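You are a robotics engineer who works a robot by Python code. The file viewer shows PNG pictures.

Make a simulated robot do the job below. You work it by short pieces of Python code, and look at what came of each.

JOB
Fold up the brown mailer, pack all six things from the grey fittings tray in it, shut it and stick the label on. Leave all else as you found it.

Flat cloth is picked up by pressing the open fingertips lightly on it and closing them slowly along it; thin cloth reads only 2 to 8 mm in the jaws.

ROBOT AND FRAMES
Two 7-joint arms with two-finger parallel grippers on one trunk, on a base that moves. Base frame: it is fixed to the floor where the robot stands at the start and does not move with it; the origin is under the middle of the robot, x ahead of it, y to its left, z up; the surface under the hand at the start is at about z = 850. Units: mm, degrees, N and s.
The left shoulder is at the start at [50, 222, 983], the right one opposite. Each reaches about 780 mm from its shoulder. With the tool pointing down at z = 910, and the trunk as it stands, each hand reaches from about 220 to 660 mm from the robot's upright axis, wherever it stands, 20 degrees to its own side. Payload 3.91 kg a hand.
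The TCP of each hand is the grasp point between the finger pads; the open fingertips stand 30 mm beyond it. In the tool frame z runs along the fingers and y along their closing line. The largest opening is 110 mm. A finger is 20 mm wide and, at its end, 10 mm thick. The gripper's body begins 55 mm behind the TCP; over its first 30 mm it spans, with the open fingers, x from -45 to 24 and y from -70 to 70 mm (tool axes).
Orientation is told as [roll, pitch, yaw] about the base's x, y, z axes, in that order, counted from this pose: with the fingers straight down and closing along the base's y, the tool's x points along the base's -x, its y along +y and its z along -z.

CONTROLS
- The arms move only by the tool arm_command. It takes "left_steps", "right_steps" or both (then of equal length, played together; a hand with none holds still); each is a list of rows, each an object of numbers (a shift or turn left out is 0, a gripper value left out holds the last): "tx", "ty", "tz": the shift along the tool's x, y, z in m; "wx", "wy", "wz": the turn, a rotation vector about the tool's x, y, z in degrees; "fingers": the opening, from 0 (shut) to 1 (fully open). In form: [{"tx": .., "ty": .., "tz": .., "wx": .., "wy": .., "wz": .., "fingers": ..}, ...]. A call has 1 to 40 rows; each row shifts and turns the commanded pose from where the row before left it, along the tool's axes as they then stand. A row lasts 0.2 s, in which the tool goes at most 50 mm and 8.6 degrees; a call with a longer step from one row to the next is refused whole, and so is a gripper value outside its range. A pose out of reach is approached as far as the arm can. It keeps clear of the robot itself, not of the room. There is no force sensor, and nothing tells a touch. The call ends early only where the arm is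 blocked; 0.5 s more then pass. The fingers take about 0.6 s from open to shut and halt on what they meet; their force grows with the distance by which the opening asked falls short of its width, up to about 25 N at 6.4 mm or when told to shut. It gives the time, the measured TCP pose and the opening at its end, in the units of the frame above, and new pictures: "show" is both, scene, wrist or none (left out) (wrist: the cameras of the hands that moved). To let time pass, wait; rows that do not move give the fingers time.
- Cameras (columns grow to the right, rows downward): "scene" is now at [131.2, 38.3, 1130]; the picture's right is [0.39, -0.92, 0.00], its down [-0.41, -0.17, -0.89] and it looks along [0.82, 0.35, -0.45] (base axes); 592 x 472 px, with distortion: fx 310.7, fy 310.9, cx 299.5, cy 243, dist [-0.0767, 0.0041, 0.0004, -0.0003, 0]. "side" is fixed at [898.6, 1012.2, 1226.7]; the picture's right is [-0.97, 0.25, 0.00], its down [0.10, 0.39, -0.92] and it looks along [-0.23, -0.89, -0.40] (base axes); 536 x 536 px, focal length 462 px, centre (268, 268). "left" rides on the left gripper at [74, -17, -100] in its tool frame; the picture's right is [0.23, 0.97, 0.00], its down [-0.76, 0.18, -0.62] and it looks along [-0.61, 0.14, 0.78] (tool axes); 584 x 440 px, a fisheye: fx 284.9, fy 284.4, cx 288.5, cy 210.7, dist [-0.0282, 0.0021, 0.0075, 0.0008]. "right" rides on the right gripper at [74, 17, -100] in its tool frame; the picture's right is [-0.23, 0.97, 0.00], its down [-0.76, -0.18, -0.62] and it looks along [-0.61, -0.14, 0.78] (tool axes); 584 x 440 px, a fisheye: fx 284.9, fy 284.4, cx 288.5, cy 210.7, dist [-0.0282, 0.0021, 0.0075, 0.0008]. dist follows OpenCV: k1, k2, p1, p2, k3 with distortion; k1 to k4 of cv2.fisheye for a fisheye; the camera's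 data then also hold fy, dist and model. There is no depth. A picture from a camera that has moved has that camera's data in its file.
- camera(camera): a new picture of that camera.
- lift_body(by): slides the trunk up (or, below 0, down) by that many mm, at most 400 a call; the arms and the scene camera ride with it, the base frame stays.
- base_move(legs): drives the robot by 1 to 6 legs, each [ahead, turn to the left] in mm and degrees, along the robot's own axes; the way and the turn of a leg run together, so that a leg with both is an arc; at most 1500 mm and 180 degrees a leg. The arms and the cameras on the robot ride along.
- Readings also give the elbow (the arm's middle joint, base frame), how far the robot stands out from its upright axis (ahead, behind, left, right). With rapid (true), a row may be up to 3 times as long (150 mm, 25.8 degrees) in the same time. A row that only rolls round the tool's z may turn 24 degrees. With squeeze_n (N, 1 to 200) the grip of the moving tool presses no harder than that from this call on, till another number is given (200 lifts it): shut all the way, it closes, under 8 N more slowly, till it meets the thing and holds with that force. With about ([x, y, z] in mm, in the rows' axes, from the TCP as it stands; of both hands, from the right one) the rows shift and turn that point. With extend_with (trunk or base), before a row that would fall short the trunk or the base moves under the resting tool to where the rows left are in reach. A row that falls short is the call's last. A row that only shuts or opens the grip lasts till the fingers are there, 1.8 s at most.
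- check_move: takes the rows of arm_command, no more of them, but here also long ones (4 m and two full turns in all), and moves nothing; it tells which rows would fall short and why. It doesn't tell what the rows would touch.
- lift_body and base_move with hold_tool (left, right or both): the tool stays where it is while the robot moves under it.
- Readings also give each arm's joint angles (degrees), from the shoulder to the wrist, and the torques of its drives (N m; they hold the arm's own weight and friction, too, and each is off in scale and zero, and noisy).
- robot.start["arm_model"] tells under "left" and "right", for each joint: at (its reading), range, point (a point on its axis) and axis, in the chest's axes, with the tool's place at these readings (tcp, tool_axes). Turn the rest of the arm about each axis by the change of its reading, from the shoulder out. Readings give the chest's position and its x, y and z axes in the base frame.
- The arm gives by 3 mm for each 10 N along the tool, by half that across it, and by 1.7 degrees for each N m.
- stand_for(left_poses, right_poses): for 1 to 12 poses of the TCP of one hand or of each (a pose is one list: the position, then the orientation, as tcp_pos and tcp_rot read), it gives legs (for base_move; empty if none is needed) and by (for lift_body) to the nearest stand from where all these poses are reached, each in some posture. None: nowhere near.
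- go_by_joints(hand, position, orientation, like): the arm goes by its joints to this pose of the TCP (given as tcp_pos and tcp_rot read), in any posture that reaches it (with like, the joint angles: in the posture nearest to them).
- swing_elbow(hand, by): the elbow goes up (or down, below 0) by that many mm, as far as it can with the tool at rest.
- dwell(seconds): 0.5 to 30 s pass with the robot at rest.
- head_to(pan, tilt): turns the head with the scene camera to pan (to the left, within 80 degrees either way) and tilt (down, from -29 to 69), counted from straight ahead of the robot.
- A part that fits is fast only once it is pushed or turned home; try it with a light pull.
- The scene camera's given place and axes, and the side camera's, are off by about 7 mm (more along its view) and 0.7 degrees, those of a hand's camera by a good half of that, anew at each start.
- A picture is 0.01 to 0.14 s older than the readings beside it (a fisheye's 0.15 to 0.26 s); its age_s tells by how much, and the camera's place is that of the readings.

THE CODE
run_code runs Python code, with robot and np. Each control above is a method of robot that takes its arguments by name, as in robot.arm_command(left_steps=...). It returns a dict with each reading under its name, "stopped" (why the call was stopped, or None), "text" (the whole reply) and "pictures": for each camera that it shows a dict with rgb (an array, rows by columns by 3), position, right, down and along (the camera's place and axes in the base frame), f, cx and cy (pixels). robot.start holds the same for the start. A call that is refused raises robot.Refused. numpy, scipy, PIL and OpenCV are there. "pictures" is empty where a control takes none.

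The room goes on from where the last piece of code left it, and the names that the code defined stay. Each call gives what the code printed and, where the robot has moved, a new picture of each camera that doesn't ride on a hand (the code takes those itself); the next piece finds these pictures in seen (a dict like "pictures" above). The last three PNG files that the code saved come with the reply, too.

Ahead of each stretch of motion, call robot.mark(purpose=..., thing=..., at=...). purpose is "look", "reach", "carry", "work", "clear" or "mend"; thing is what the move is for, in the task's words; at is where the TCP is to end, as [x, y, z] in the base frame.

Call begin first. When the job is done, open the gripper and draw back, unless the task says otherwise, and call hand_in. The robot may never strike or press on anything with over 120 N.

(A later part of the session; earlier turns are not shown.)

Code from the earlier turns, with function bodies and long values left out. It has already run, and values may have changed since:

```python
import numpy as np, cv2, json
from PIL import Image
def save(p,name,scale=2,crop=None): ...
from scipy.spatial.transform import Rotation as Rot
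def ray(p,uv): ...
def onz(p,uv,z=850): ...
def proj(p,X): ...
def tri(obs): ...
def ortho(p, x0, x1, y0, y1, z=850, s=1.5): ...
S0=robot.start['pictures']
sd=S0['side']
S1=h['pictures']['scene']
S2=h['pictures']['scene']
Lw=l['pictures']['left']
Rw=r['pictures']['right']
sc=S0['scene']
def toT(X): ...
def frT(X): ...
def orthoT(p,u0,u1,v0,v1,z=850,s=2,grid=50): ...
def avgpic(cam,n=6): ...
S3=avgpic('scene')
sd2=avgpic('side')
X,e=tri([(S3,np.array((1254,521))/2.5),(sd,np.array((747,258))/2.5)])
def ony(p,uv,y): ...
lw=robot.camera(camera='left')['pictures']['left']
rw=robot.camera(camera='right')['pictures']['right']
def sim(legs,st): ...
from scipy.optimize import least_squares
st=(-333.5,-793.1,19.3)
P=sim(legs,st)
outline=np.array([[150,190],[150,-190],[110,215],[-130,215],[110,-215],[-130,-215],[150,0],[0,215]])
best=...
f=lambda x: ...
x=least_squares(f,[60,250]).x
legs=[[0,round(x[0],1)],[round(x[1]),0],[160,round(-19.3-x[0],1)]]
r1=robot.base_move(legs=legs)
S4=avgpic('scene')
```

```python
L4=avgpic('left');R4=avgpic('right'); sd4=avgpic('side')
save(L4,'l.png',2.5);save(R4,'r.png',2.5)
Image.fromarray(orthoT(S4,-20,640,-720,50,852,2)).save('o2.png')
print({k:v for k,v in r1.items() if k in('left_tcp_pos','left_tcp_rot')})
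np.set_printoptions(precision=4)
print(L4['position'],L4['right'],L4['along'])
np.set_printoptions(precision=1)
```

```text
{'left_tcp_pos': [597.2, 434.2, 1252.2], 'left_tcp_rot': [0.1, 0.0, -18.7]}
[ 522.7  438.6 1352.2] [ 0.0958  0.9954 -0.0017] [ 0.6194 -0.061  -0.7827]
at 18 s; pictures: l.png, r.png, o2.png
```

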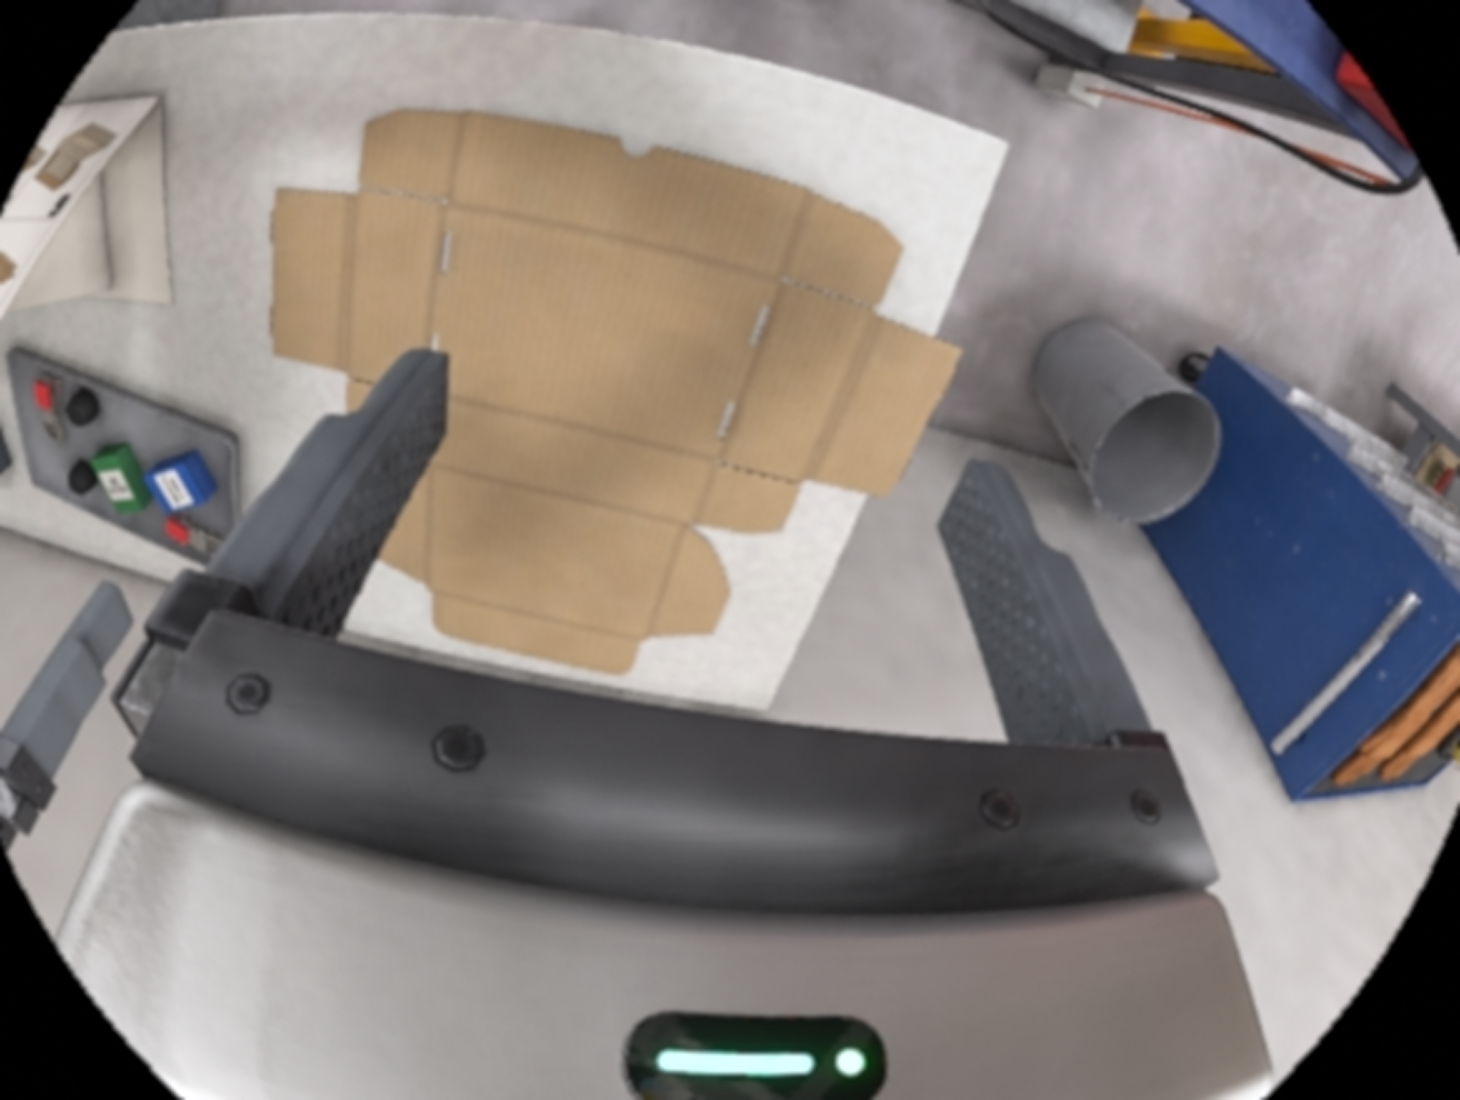

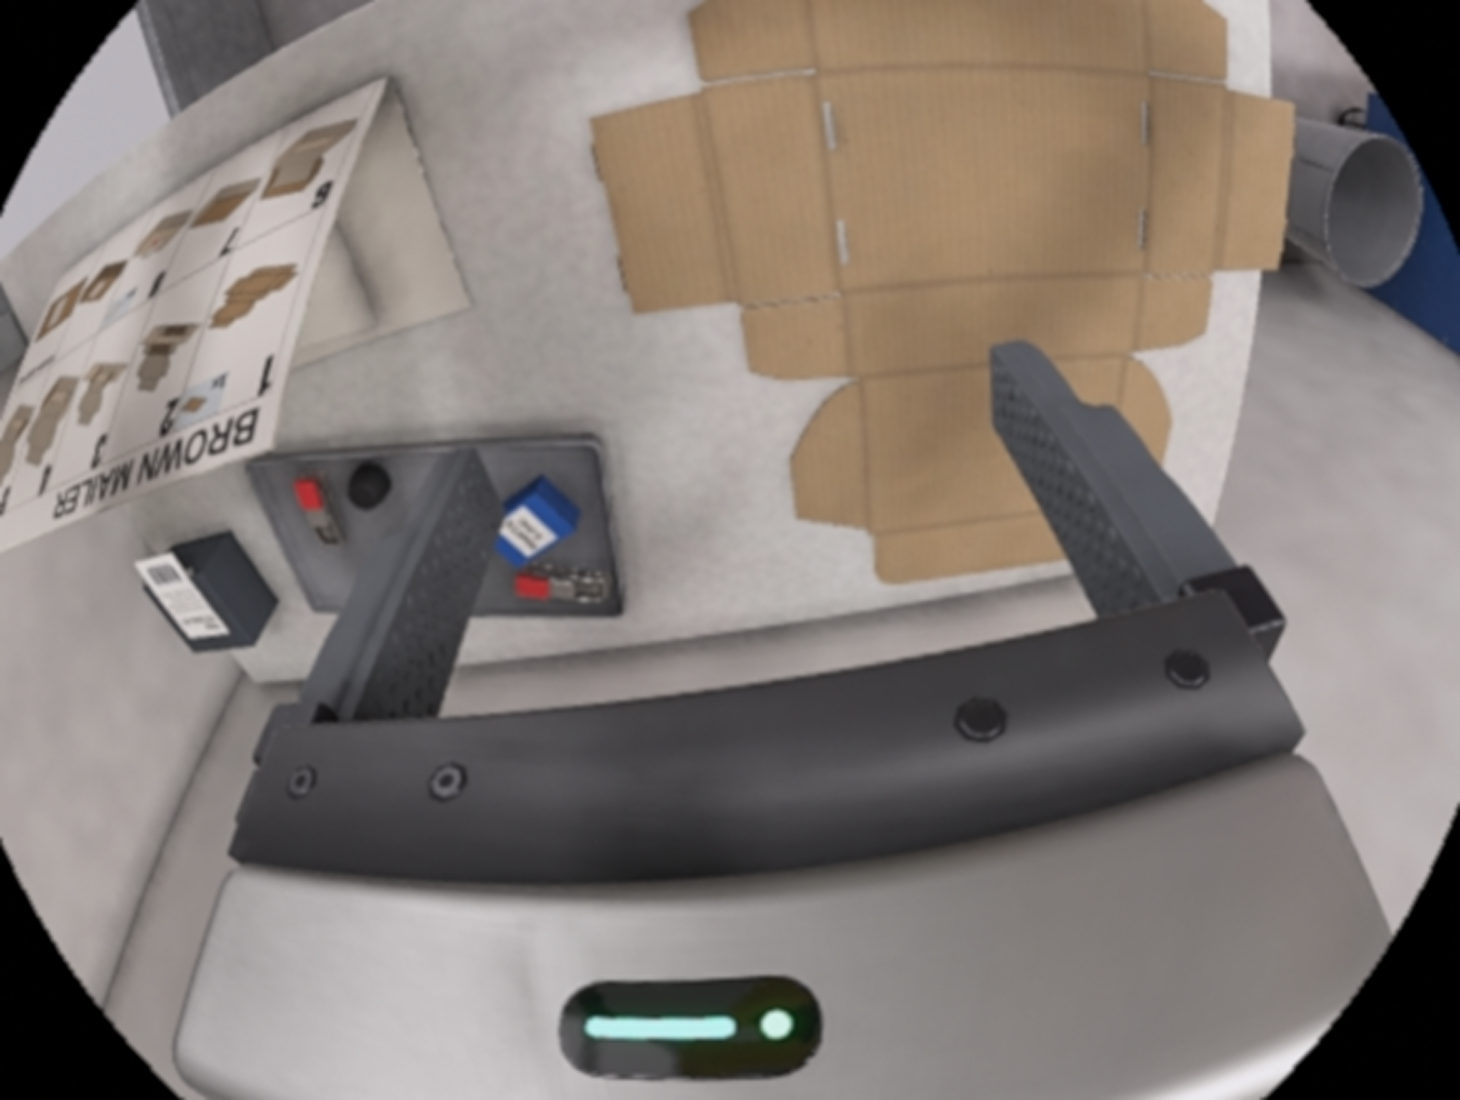

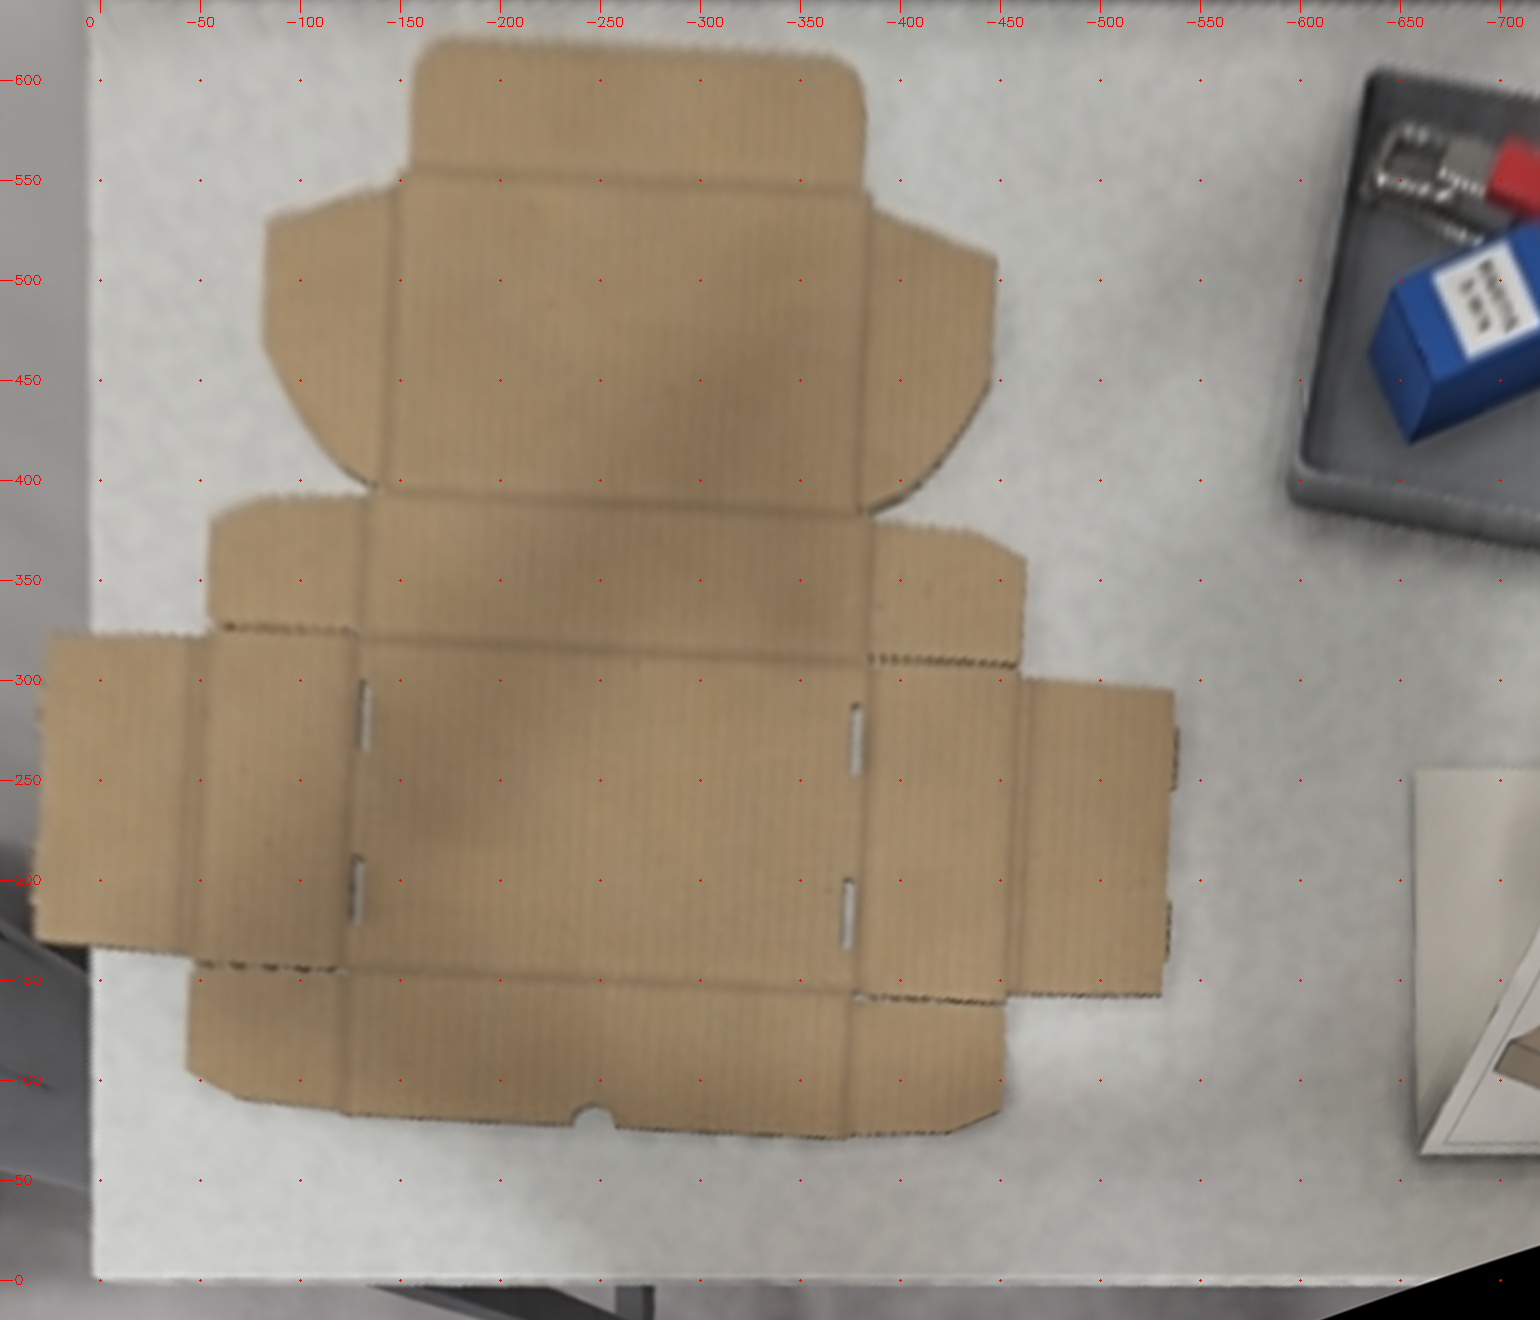

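```python
feat=np.array([(36,942),(47,634),(1162,995),(1173,691),(364,716),(358,889),(856,740),(848,913),(593,1110),(267,219),(997,258),(187,1069),(1001,1112),(375,490),(865,513),(425,50),(850,68),(1025,560),(211,520),(1008,997),(1022,675),(195,958),(207,632)],float)
FT=np.c_[640-feat[:,1]/2,50-feat[:,0]/2]
def brown(im):
    f=im.astype(np.float32)+5; return (f[...,0]-f[...,2])/(f.sum(2))
def patch(p,c,half,z=852,s=2):
    return brown(orthoT(p,c[0]-half,c[0]+half,c[1]-half,c[1]+half,z,s,grid=0))
views={'S4':('scene',S4),'S0':('scene',sc),'S1':('scene',S1),'S2':('scene',S2),'S3':('scene',S3),'sd':('side',sd4),'L4':('left',L4),'R4':('right',R4),'lw':('left',lw),'rw':('right',rw),'Rw':('right',Rw),'Lw':('left',Lw)}
obs=[]
for i,c in enumerate(FT):
    t=cv2.GaussianBlur(patch(S4,c,16),(0,0),1.0)
    for n,(cam,p) in views.items():
        if n=='S4': obs.append((n,i,proj(p,frT([*c,852]))[0])); continue
        uv=proj(p,frT([*c,852]))[0]
        H,W=p['rgb'].shape[:2]
        if not(12<uv[0]<W-12 and 12<uv[1]<H-12): continue
        im=cv2.GaussianBlur(patch(p,c,38),(0,0),1.0)
        m=cv2.matchTemplate(im,t,cv2.TM_CCOEFF_NORMED); _,mx,_,(x,y)=cv2.minMaxLoc(m)
        if mx<(0.8 if i in(4,5,6,7) else 0.93) or min(x,y)<1 or max(x,y)>=m.shape[0]-1: continue
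        dx=0.5*(m[y,x-1]-m[y,x+1])/(m[y,x-1]-2*m[y,x]+m[y,x+1]); dy=0.5*(m[y-1,x]-m[y+1,x])/(m[y-1,x]-2*m[y,x]+m[y+1,x])
        cc=c-np.array([y+dy-44,x+dx-44])/2
        obs.append((n,i,proj(p,frT([*cc,852]))[0]))
from collections import Counter
print(Counter(o[0] for o in obs))
def corr(p,d):
    q=dict(p); A=np.array([p['right'],p['down'],p['along']]).T
    U,_,Vt=np.linalg.svd(A);A=U@Vt
    q['position']=np.array(p['position'])+A@d[:3]
    B=A@Rot.from_rotvec(np.radians(d[3:6])).as_matrix()
    q['right'],q['down'],q['along']=B.T; return q
def Rof(rpy): return Rot.from_euler('xyz',rpy,degrees=True).as_matrix()@np.diag([-1.,1,-1])
# overlay of fingertip corners on the hand pictures
def tipc(rd,h,w=110):
    R=Rof(rd[h+'_tcp_rot']);P=np.array(rd[h+'_tcp_pos'])
    return np.array([P+R@np.array([x,s*(w/2+t),30]) for s in(-1,1) for x,t in((-10,0),(10,0),(10,10),(-10,10))])
ims=[]
for p,h in((L4,'left'),(R4,'right')):
    uv=proj(p,tipc(r1,h)); print(uv)
    for k in (0,4):
        c=uv[k:k+4].mean(0).astype(int); im=cv2.resize(p['rgb'][c[1]-35:c[1]+35,c[0]-35:c[0]+35],None,fx=10,fy=10,interpolation=cv2.INTER_CUBIC)
        for a in uv[k:k+4]: cv2.circle(im,tuple(((a-c+35+0.5)*10).astype(int)),4,(255,0,0),-1)
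        print(h,k,'origin',c-35); ims.append(im)
Image.fromarray(np.vstack([np.hstack(ims[:2]),np.hstack(ims[2:])])).save('t.png')
```

```text
Counter({'S4': 23, 'L4': 20, 'R4': 18, 'S3': 18, 'S0': 17, 'lw': 15, 'rw': 15, 'S1': 10, 'sd': 10, 'S2': 7, 'Rw': 4, 'Lw': 2})
[[191.2 165. ]
 [193.4 131.8]
 [175.4 129.1]
 [174.3 162.1]
 [380.4 202.3]
 [394.2 174.5]
 [408.7 178.5]
 [394.5 205.5]]
left 0 origin [148 111]
left 4 origin [359 155]
[[198.7 203.2]
 [185.2 175.4]
 [170.6 179.3]
 [184.5 206.3]
 [387.8 167.2]
 [385.9 134.1]
 [403.8 131.5]
 [404.6 164.4]]
right 0 origin [149 156]
right 4 origin [360 114]
at 18 s; pictures: t.png
```

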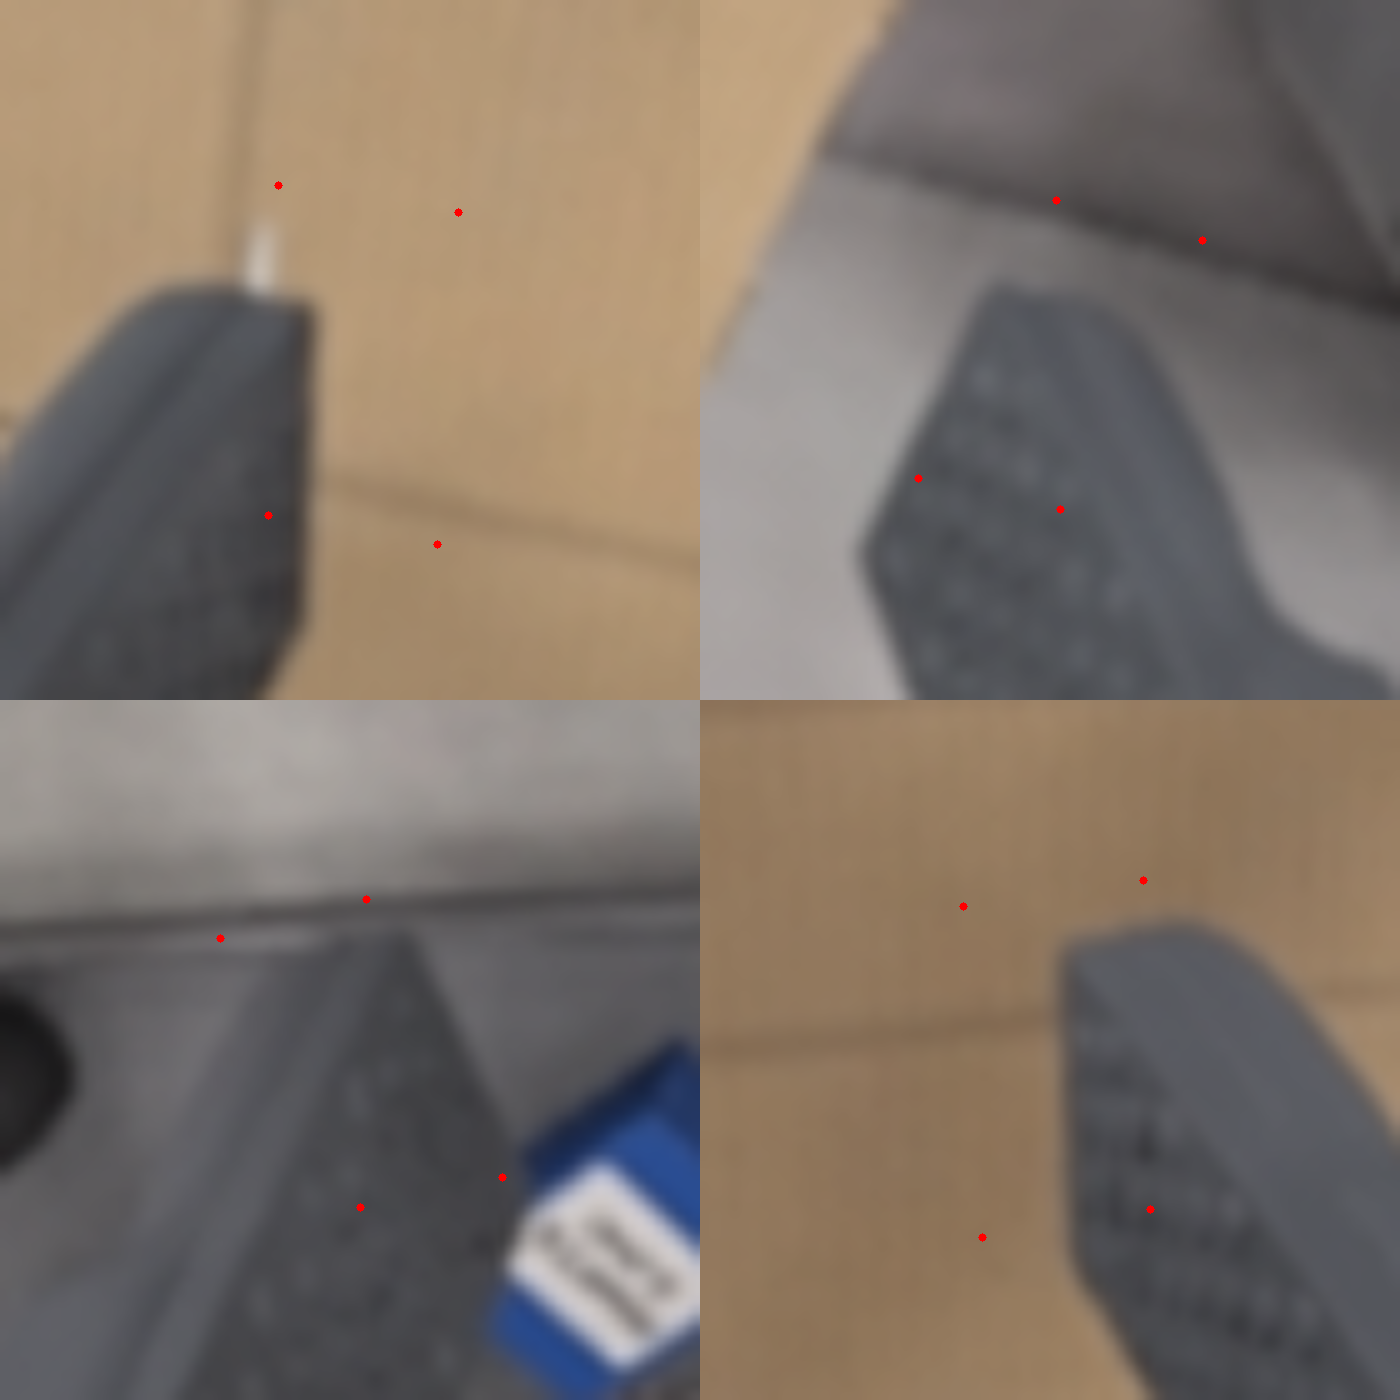

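```python
ims=[];org=[]
for p,rd,h,ks in((S4,r1,'left',(0,4)),(S4,r1,'right',(0,4)),(sc,robot.start,'right',(0,4)),(sd,robot.start,'right',(0,4)),(sd4,r1,'right',(0,))):
    uv=proj(p,tipc(rd,h))
    for k in ks:
        c=uv[k:k+4].mean(0).astype(int); c=np.maximum(c,25); im=cv2.resize(p['rgb'][c[1]-25:c[1]+25,c[0]-25:c[0]+25],None,fx=10,fy=10,interpolation=cv2.INTER_CUBIC)
        for j,a in enumerate(uv[k:k+4]):
            q=tuple(((a-c+25+0.5)*10).astype(int)); cv2.circle(im,q,4,(255,0,0),-1); cv2.putText(im,str(k+j),q,0,0.6,(255,255,0),1)
        org.append(c-25); ims.append(im)
print(org)
Image.fromarray(np.vstack([np.hstack(ims[i:i+3]) for i in(0,3,6)])).save('t.png')
```

```text
[array([122,  36]), array([16, 23]), array([503,  48]), array([352,  19]), array([484, 244]), array([346, 219]), array([331, 143]), array([354, 154]), array([275,  48])]
at 18 s; pictures: t.png
```

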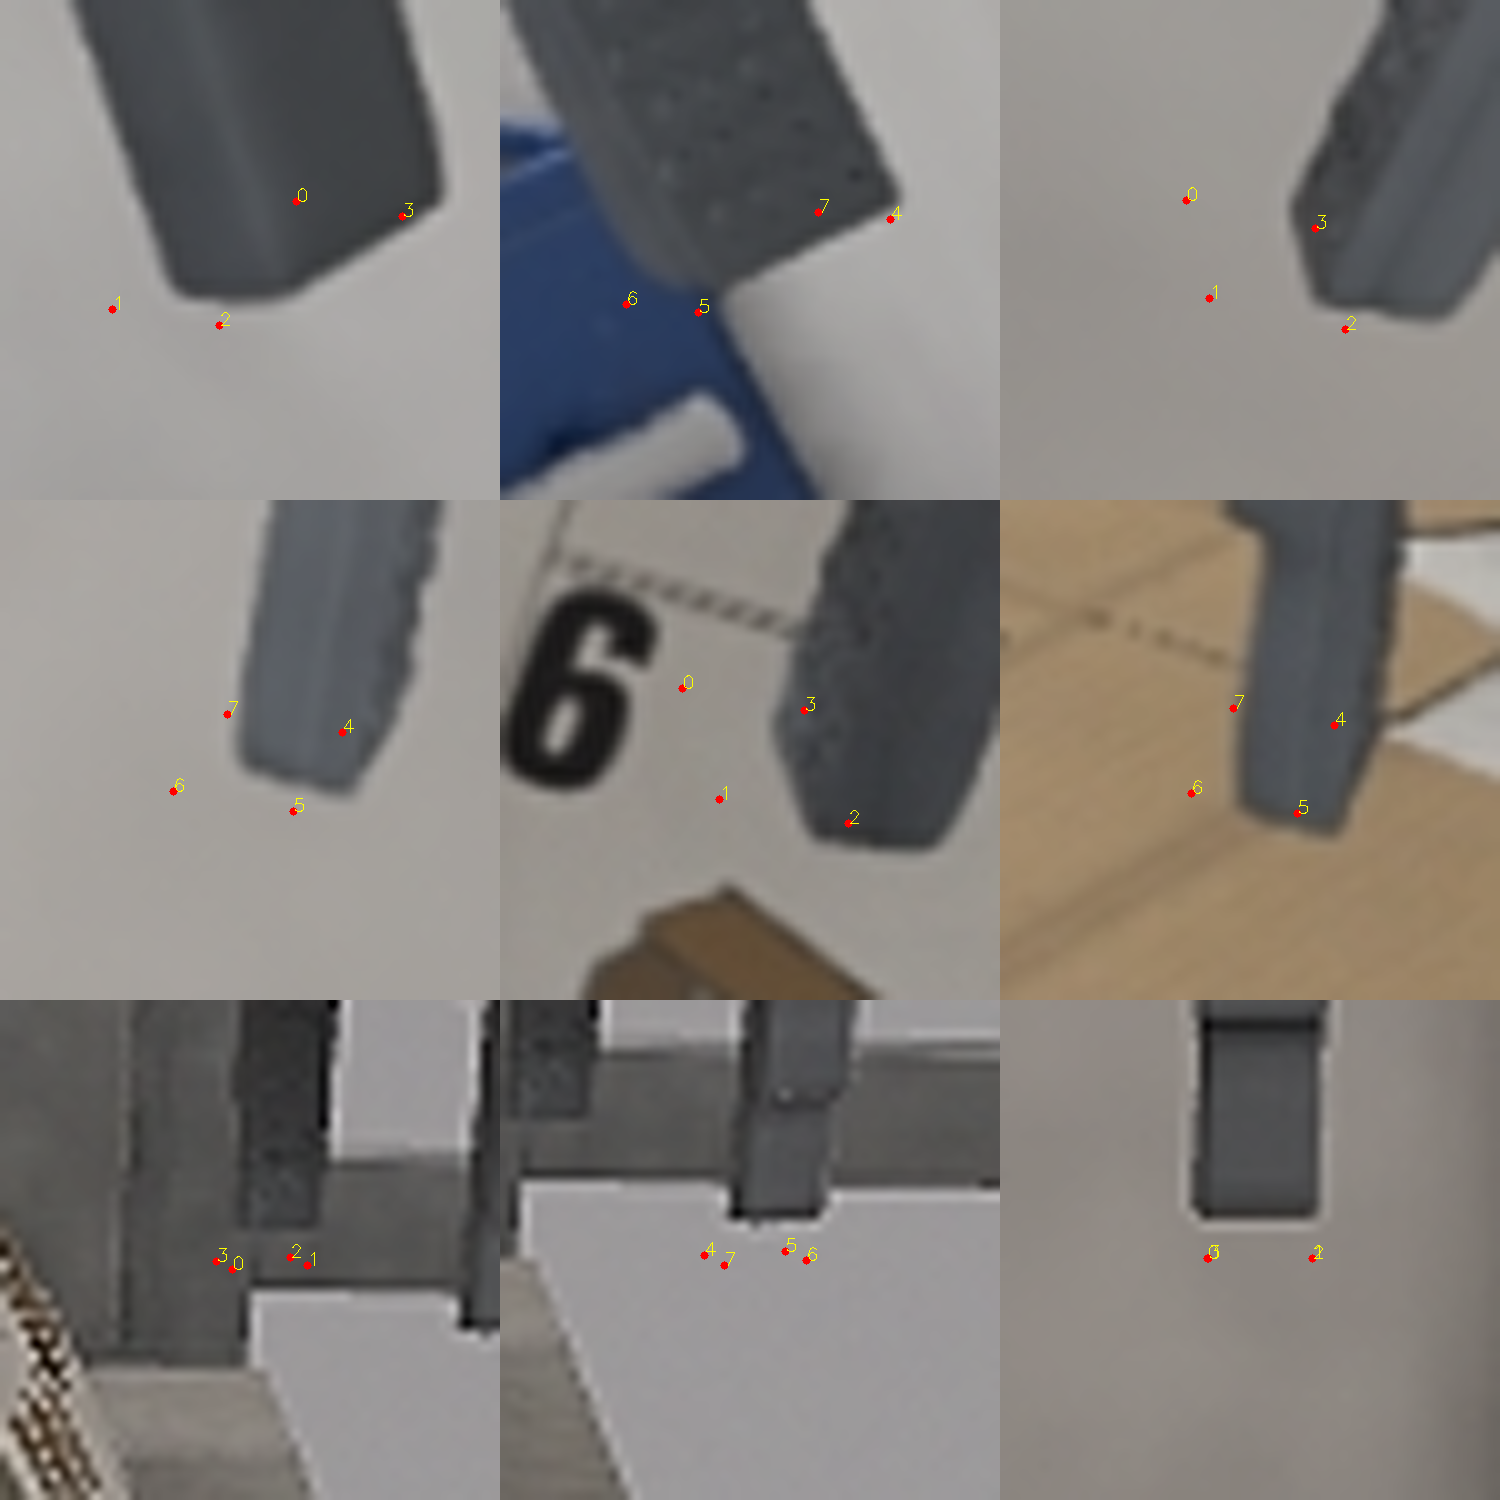

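```python
def px(o,x,y): return np.array(o)+np.array([x%500,y%500])/10-0.5
tipobs=[('L4',r1,'left',1,(179.2,140.8)),('L4',r1,'left',0,(178.0,173.3)),('L4',r1,'left',5,(387.5,182.8)),('L4',r1,'left',4,(374.2,209.8)),
('R4',r1,'right',1,(189.3,178.5)),('R4',r1,'right',5,(395.5,138.0)),('R4',r1,'right',4,(396.7,170.0)),
('S4',r1,'left',1,px(org[0],176,296)),('S4',r1,'left',4,px(org[1],903,198)),('S4',r1,'left',5,px(org[1],722,290)),
('S4',r1,'right',0,px(org[2],1290,210)),('S4',r1,'right',1,px(org[2],1315,302)),('S4',r1,'right',5,px(org[3],352,800)),
('S0',robot.start,'right',0,px(org[4],773,728)),('S0',robot.start,'right',1,px(org[4],812,838)),('S0',robot.start,'right',5,px(org[5],1338,838)),('S0',robot.start,'right',4,px(org[5],1382,735)),
('sd',robot.start,'right',0,px(org[6],240,1230)),('sd',robot.start,'right',1,px(org[6],320,1226)),('sd',robot.start,'right',4,px(org[7],728,1216)),
('sd',r1,'right',0,px(org[8],1194,1217)),('sd',r1,'right',1,px(org[8],1318,1217))]
cams=['scene','side','left','right']; vn=list(views)
def unpack(x): 
    return {c:x[6*i:6*i+6] for i,c in enumerate(cams)},x[24],x[25],x[26],x[27:27+2*len(FT)].reshape(-1,2),x[27+2*len(FT):].reshape(-1,6)
def res(x,split=False):
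    D,z0,tz,dw,F,V=unpack(x)
    Q={n:corr(p,D[c]+V[vn.index(n)]) for n,(c,p) in views.items()}
    r=[(proj(Q[n],frT([*F[i],z0]))[0]-uv)/0.4 for n,i,uv in obs]
    t=[]
    for n,rd,h,k,uv in tipobs:
        R=Rof(rd[h+'_tcp_rot']);P=np.array(rd[h+'_tcp_pos'])
        X=P+R@np.array([(-10,10)[k%2],(-1 if k<4 else 1)*(55+dw),30+tz])
        t.append((proj(Q[n],X)[0]-uv)/(0.7 if n in('L4','R4') else 1.0))
    pr=[D[c]/(np.array([5,5,7,.5,.5,.5])*(1 if i<2 else .6)) for i,c in enumerate(cams)]+[[(z0-852)/5,tz/1,dw/0.5],(V/np.array([.5,.5,.5,.06,.06,.06])).ravel()]
    if split: return np.array(r)*.4,np.array(t)
    return np.concatenate([np.ravel(r),np.ravel(t)]+pr)
x0=np.r_[np.zeros(24),852,0,0,FT.ravel(),np.zeros(6*len(vn))]
sol=least_squares(res,x0,loss='soft_l1',f_scale=2,max_nfev=25)
CAL,z0,tz,dw,F,V=unpack(sol.x)
np.set_printoptions(precision=2)
print(CAL,z0,tz,dw); a,b=res(sol.x,True); print(np.median(np.abs(a)),np.abs(a).max()); print(b.T)
print('sd z0',np.sqrt(np.linalg.inv(sol.jac.T@sol.jac)[24,24]))
print(F)
```

```text
{'scene': array([-5.08, -2.83,  3.56, -0.3 ,  0.11, -0.2 ]), 'side': array([-0.76, -1.04,  5.78, -0.45,  0.01,  0.15]), 'left': array([ 5.58, -4.44, -1.07,  0.16, -0.22,  0.1 ]), 'right': array([-4.2 , -2.47, -0.58,  0.01,  0.58, -0.33])} 851.0610145078715 0.35763545360018045 1.650667978794702
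0.13879616014819618 4.711572160822385
[[ 0.98  1.37 -0.41 -0.82 -0.78 -0.27 -0.87 -0.51 -0.67 -2.05  0.62  0.89 -0.38 -0.03  0.31 -0.09 -0.94 -0.43 -0.88 -1.22  1.5  -0.36]
 [-0.08 -0.14  0.04  0.8  -0.66 -0.04  0.62  0.   -0.56 -0.36  0.34  1.27  0.22 -0.43  0.11 -0.45  0.85 -0.24 -0.27  0.15 -0.83 -0.83]]
sd z0 0.9454333429919687
[[ 167.26   31.7 ]
 [ 318.29   28.19]
 [ 142.92 -526.31]
 [ 293.54 -532.13]
 [ 278.6  -129.82]
 [ 193.92 -126.55]
 [ 268.55 -374.26]
 [ 182.13 -370.28]
 [  83.93 -243.26]
 [ 524.26  -82.53]
 [ 508.19 -443.73]
 [ 103.74  -41.97]
 [  84.21 -446.89]
 [ 390.9  -135.78]
 [ 381.96 -377.92]
 [ 608.03 -160.43]
 [ 600.92 -370.57]
 [ 358.19 -458.4 ]
 [ 375.65  -54.62]
 [ 141.52 -449.85]
 [ 301.5  -457.01]
 [ 158.56  -46.12]
 [ 320.28  -52.18]]
at 18 s; pictures: none, as the robot has not moved
```

```python
def cal(p,cam): return corr(p,CAL[cam])
def pic(cam,n=4): return cal(avgpic(cam,n),cam)
ctr=F[4:8].mean(0)
pairs=[(0,2),(1,3),(4,6),(5,7),(9,10),(11,12),(13,14),(18,17)]
dv=sum(F[i]-F[j] for i,j in pairs); yaw=np.degrees(np.arctan2(-dv[0],dv[1])); print(ctr,yaw)
BOX=[ctr[0],ctr[1],yaw]
def Rz(d): c,s=np.cos(np.radians(d)),np.sin(np.radians(d)); return np.array([[c,-s,0],[s,c,0],[0,0,1]])
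ZT=849.5
def b2T(X,B=None):
    B=BOX if B is None else B
    return np.array(X,float)@Rz(B[2]).T+[B[0],B[1],ZT]
def T2b(X,B=None):
    B=BOX if B is None else B
    return (np.array(X,float)-[B[0],B[1],ZT])@Rz(B[2])
def b2w(X,B=None): return frT(b2T(X,B))
def w2b(X,B=None): return T2b(toT(X),B)
print(T2b(np.c_[F,np.full(len(F),851)])[:,:2].T)
def orthoB(p,a0,a1,b0,b1,z=1.5,s=2,grid=20):
    A,Bb=np.meshgrid(np.arange(a1,a0,-1/s),np.arange(b1,b0,-1/s),indexing='ij')
    P=b2w(np.c_[A.ravel(),Bb.ravel(),np.full(A.size,z)])
    uv=proj(p,P).astype(np.float32)
    im=cv2.remap(p['rgb'],uv[:,0].reshape(A.shape),uv[:,1].reshape(A.shape),cv2.INTER_CUBIC)
    if grid:
        for u in range(int(np.ceil(a0/grid))*grid,int(a1),grid):
            y=int((a1-u)*s); cv2.putText(im,str(u),(2,y+4),0,0.4,(255,0,0),1)
            for v in range(int(np.ceil(b0/grid))*grid,int(b1),grid): cv2.circle(im,(int((b1-v)*s),y),1,(255,0,0),-1)
        for v in range(int(np.ceil(b0/grid))*grid,int(b1),grid): cv2.putText(im,str(v),(int((b1-v)*s)-15,14),0,0.4,(255,0,0),1)
    return im
Q={n:corr(p,CAL[c]+V[vn.index(n)]) for n,(c,p) in views.items()}
im=(orthoB(Q['S4'],-170,400,-300,10,s=3.5).astype(float)+orthoB(Q['S3'],-170,400,-300,10,s=3.5))/2
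Image.fromarray(im.astype(np.uint8)).save('o.png')
save(sd4,'b.png',10,crop=(150,330,330,420))
```

```text
[ 230.8  -250.23] -2.5211079074864227
[[ -75.88   75.16  -75.65   75.08   42.46  -42.29   43.17  -43.34 -147.03  285.8   285.63 -136.1  -137.79  154.91  156.63  372.91  375.05  136.42
   136.1   -80.41   79.73  -81.15   80.68]
 [ 278.86  281.99 -279.68 -278.87  122.4   121.93 -122.25 -122.08    0.5   180.44 -181.12  202.47 -202.93  121.38 -120.92  106.31 -103.94 -202.37
   201.79 -203.36 -203.48  200.73  201.79]]
at 18 s; pictures: o.png, b.png
```

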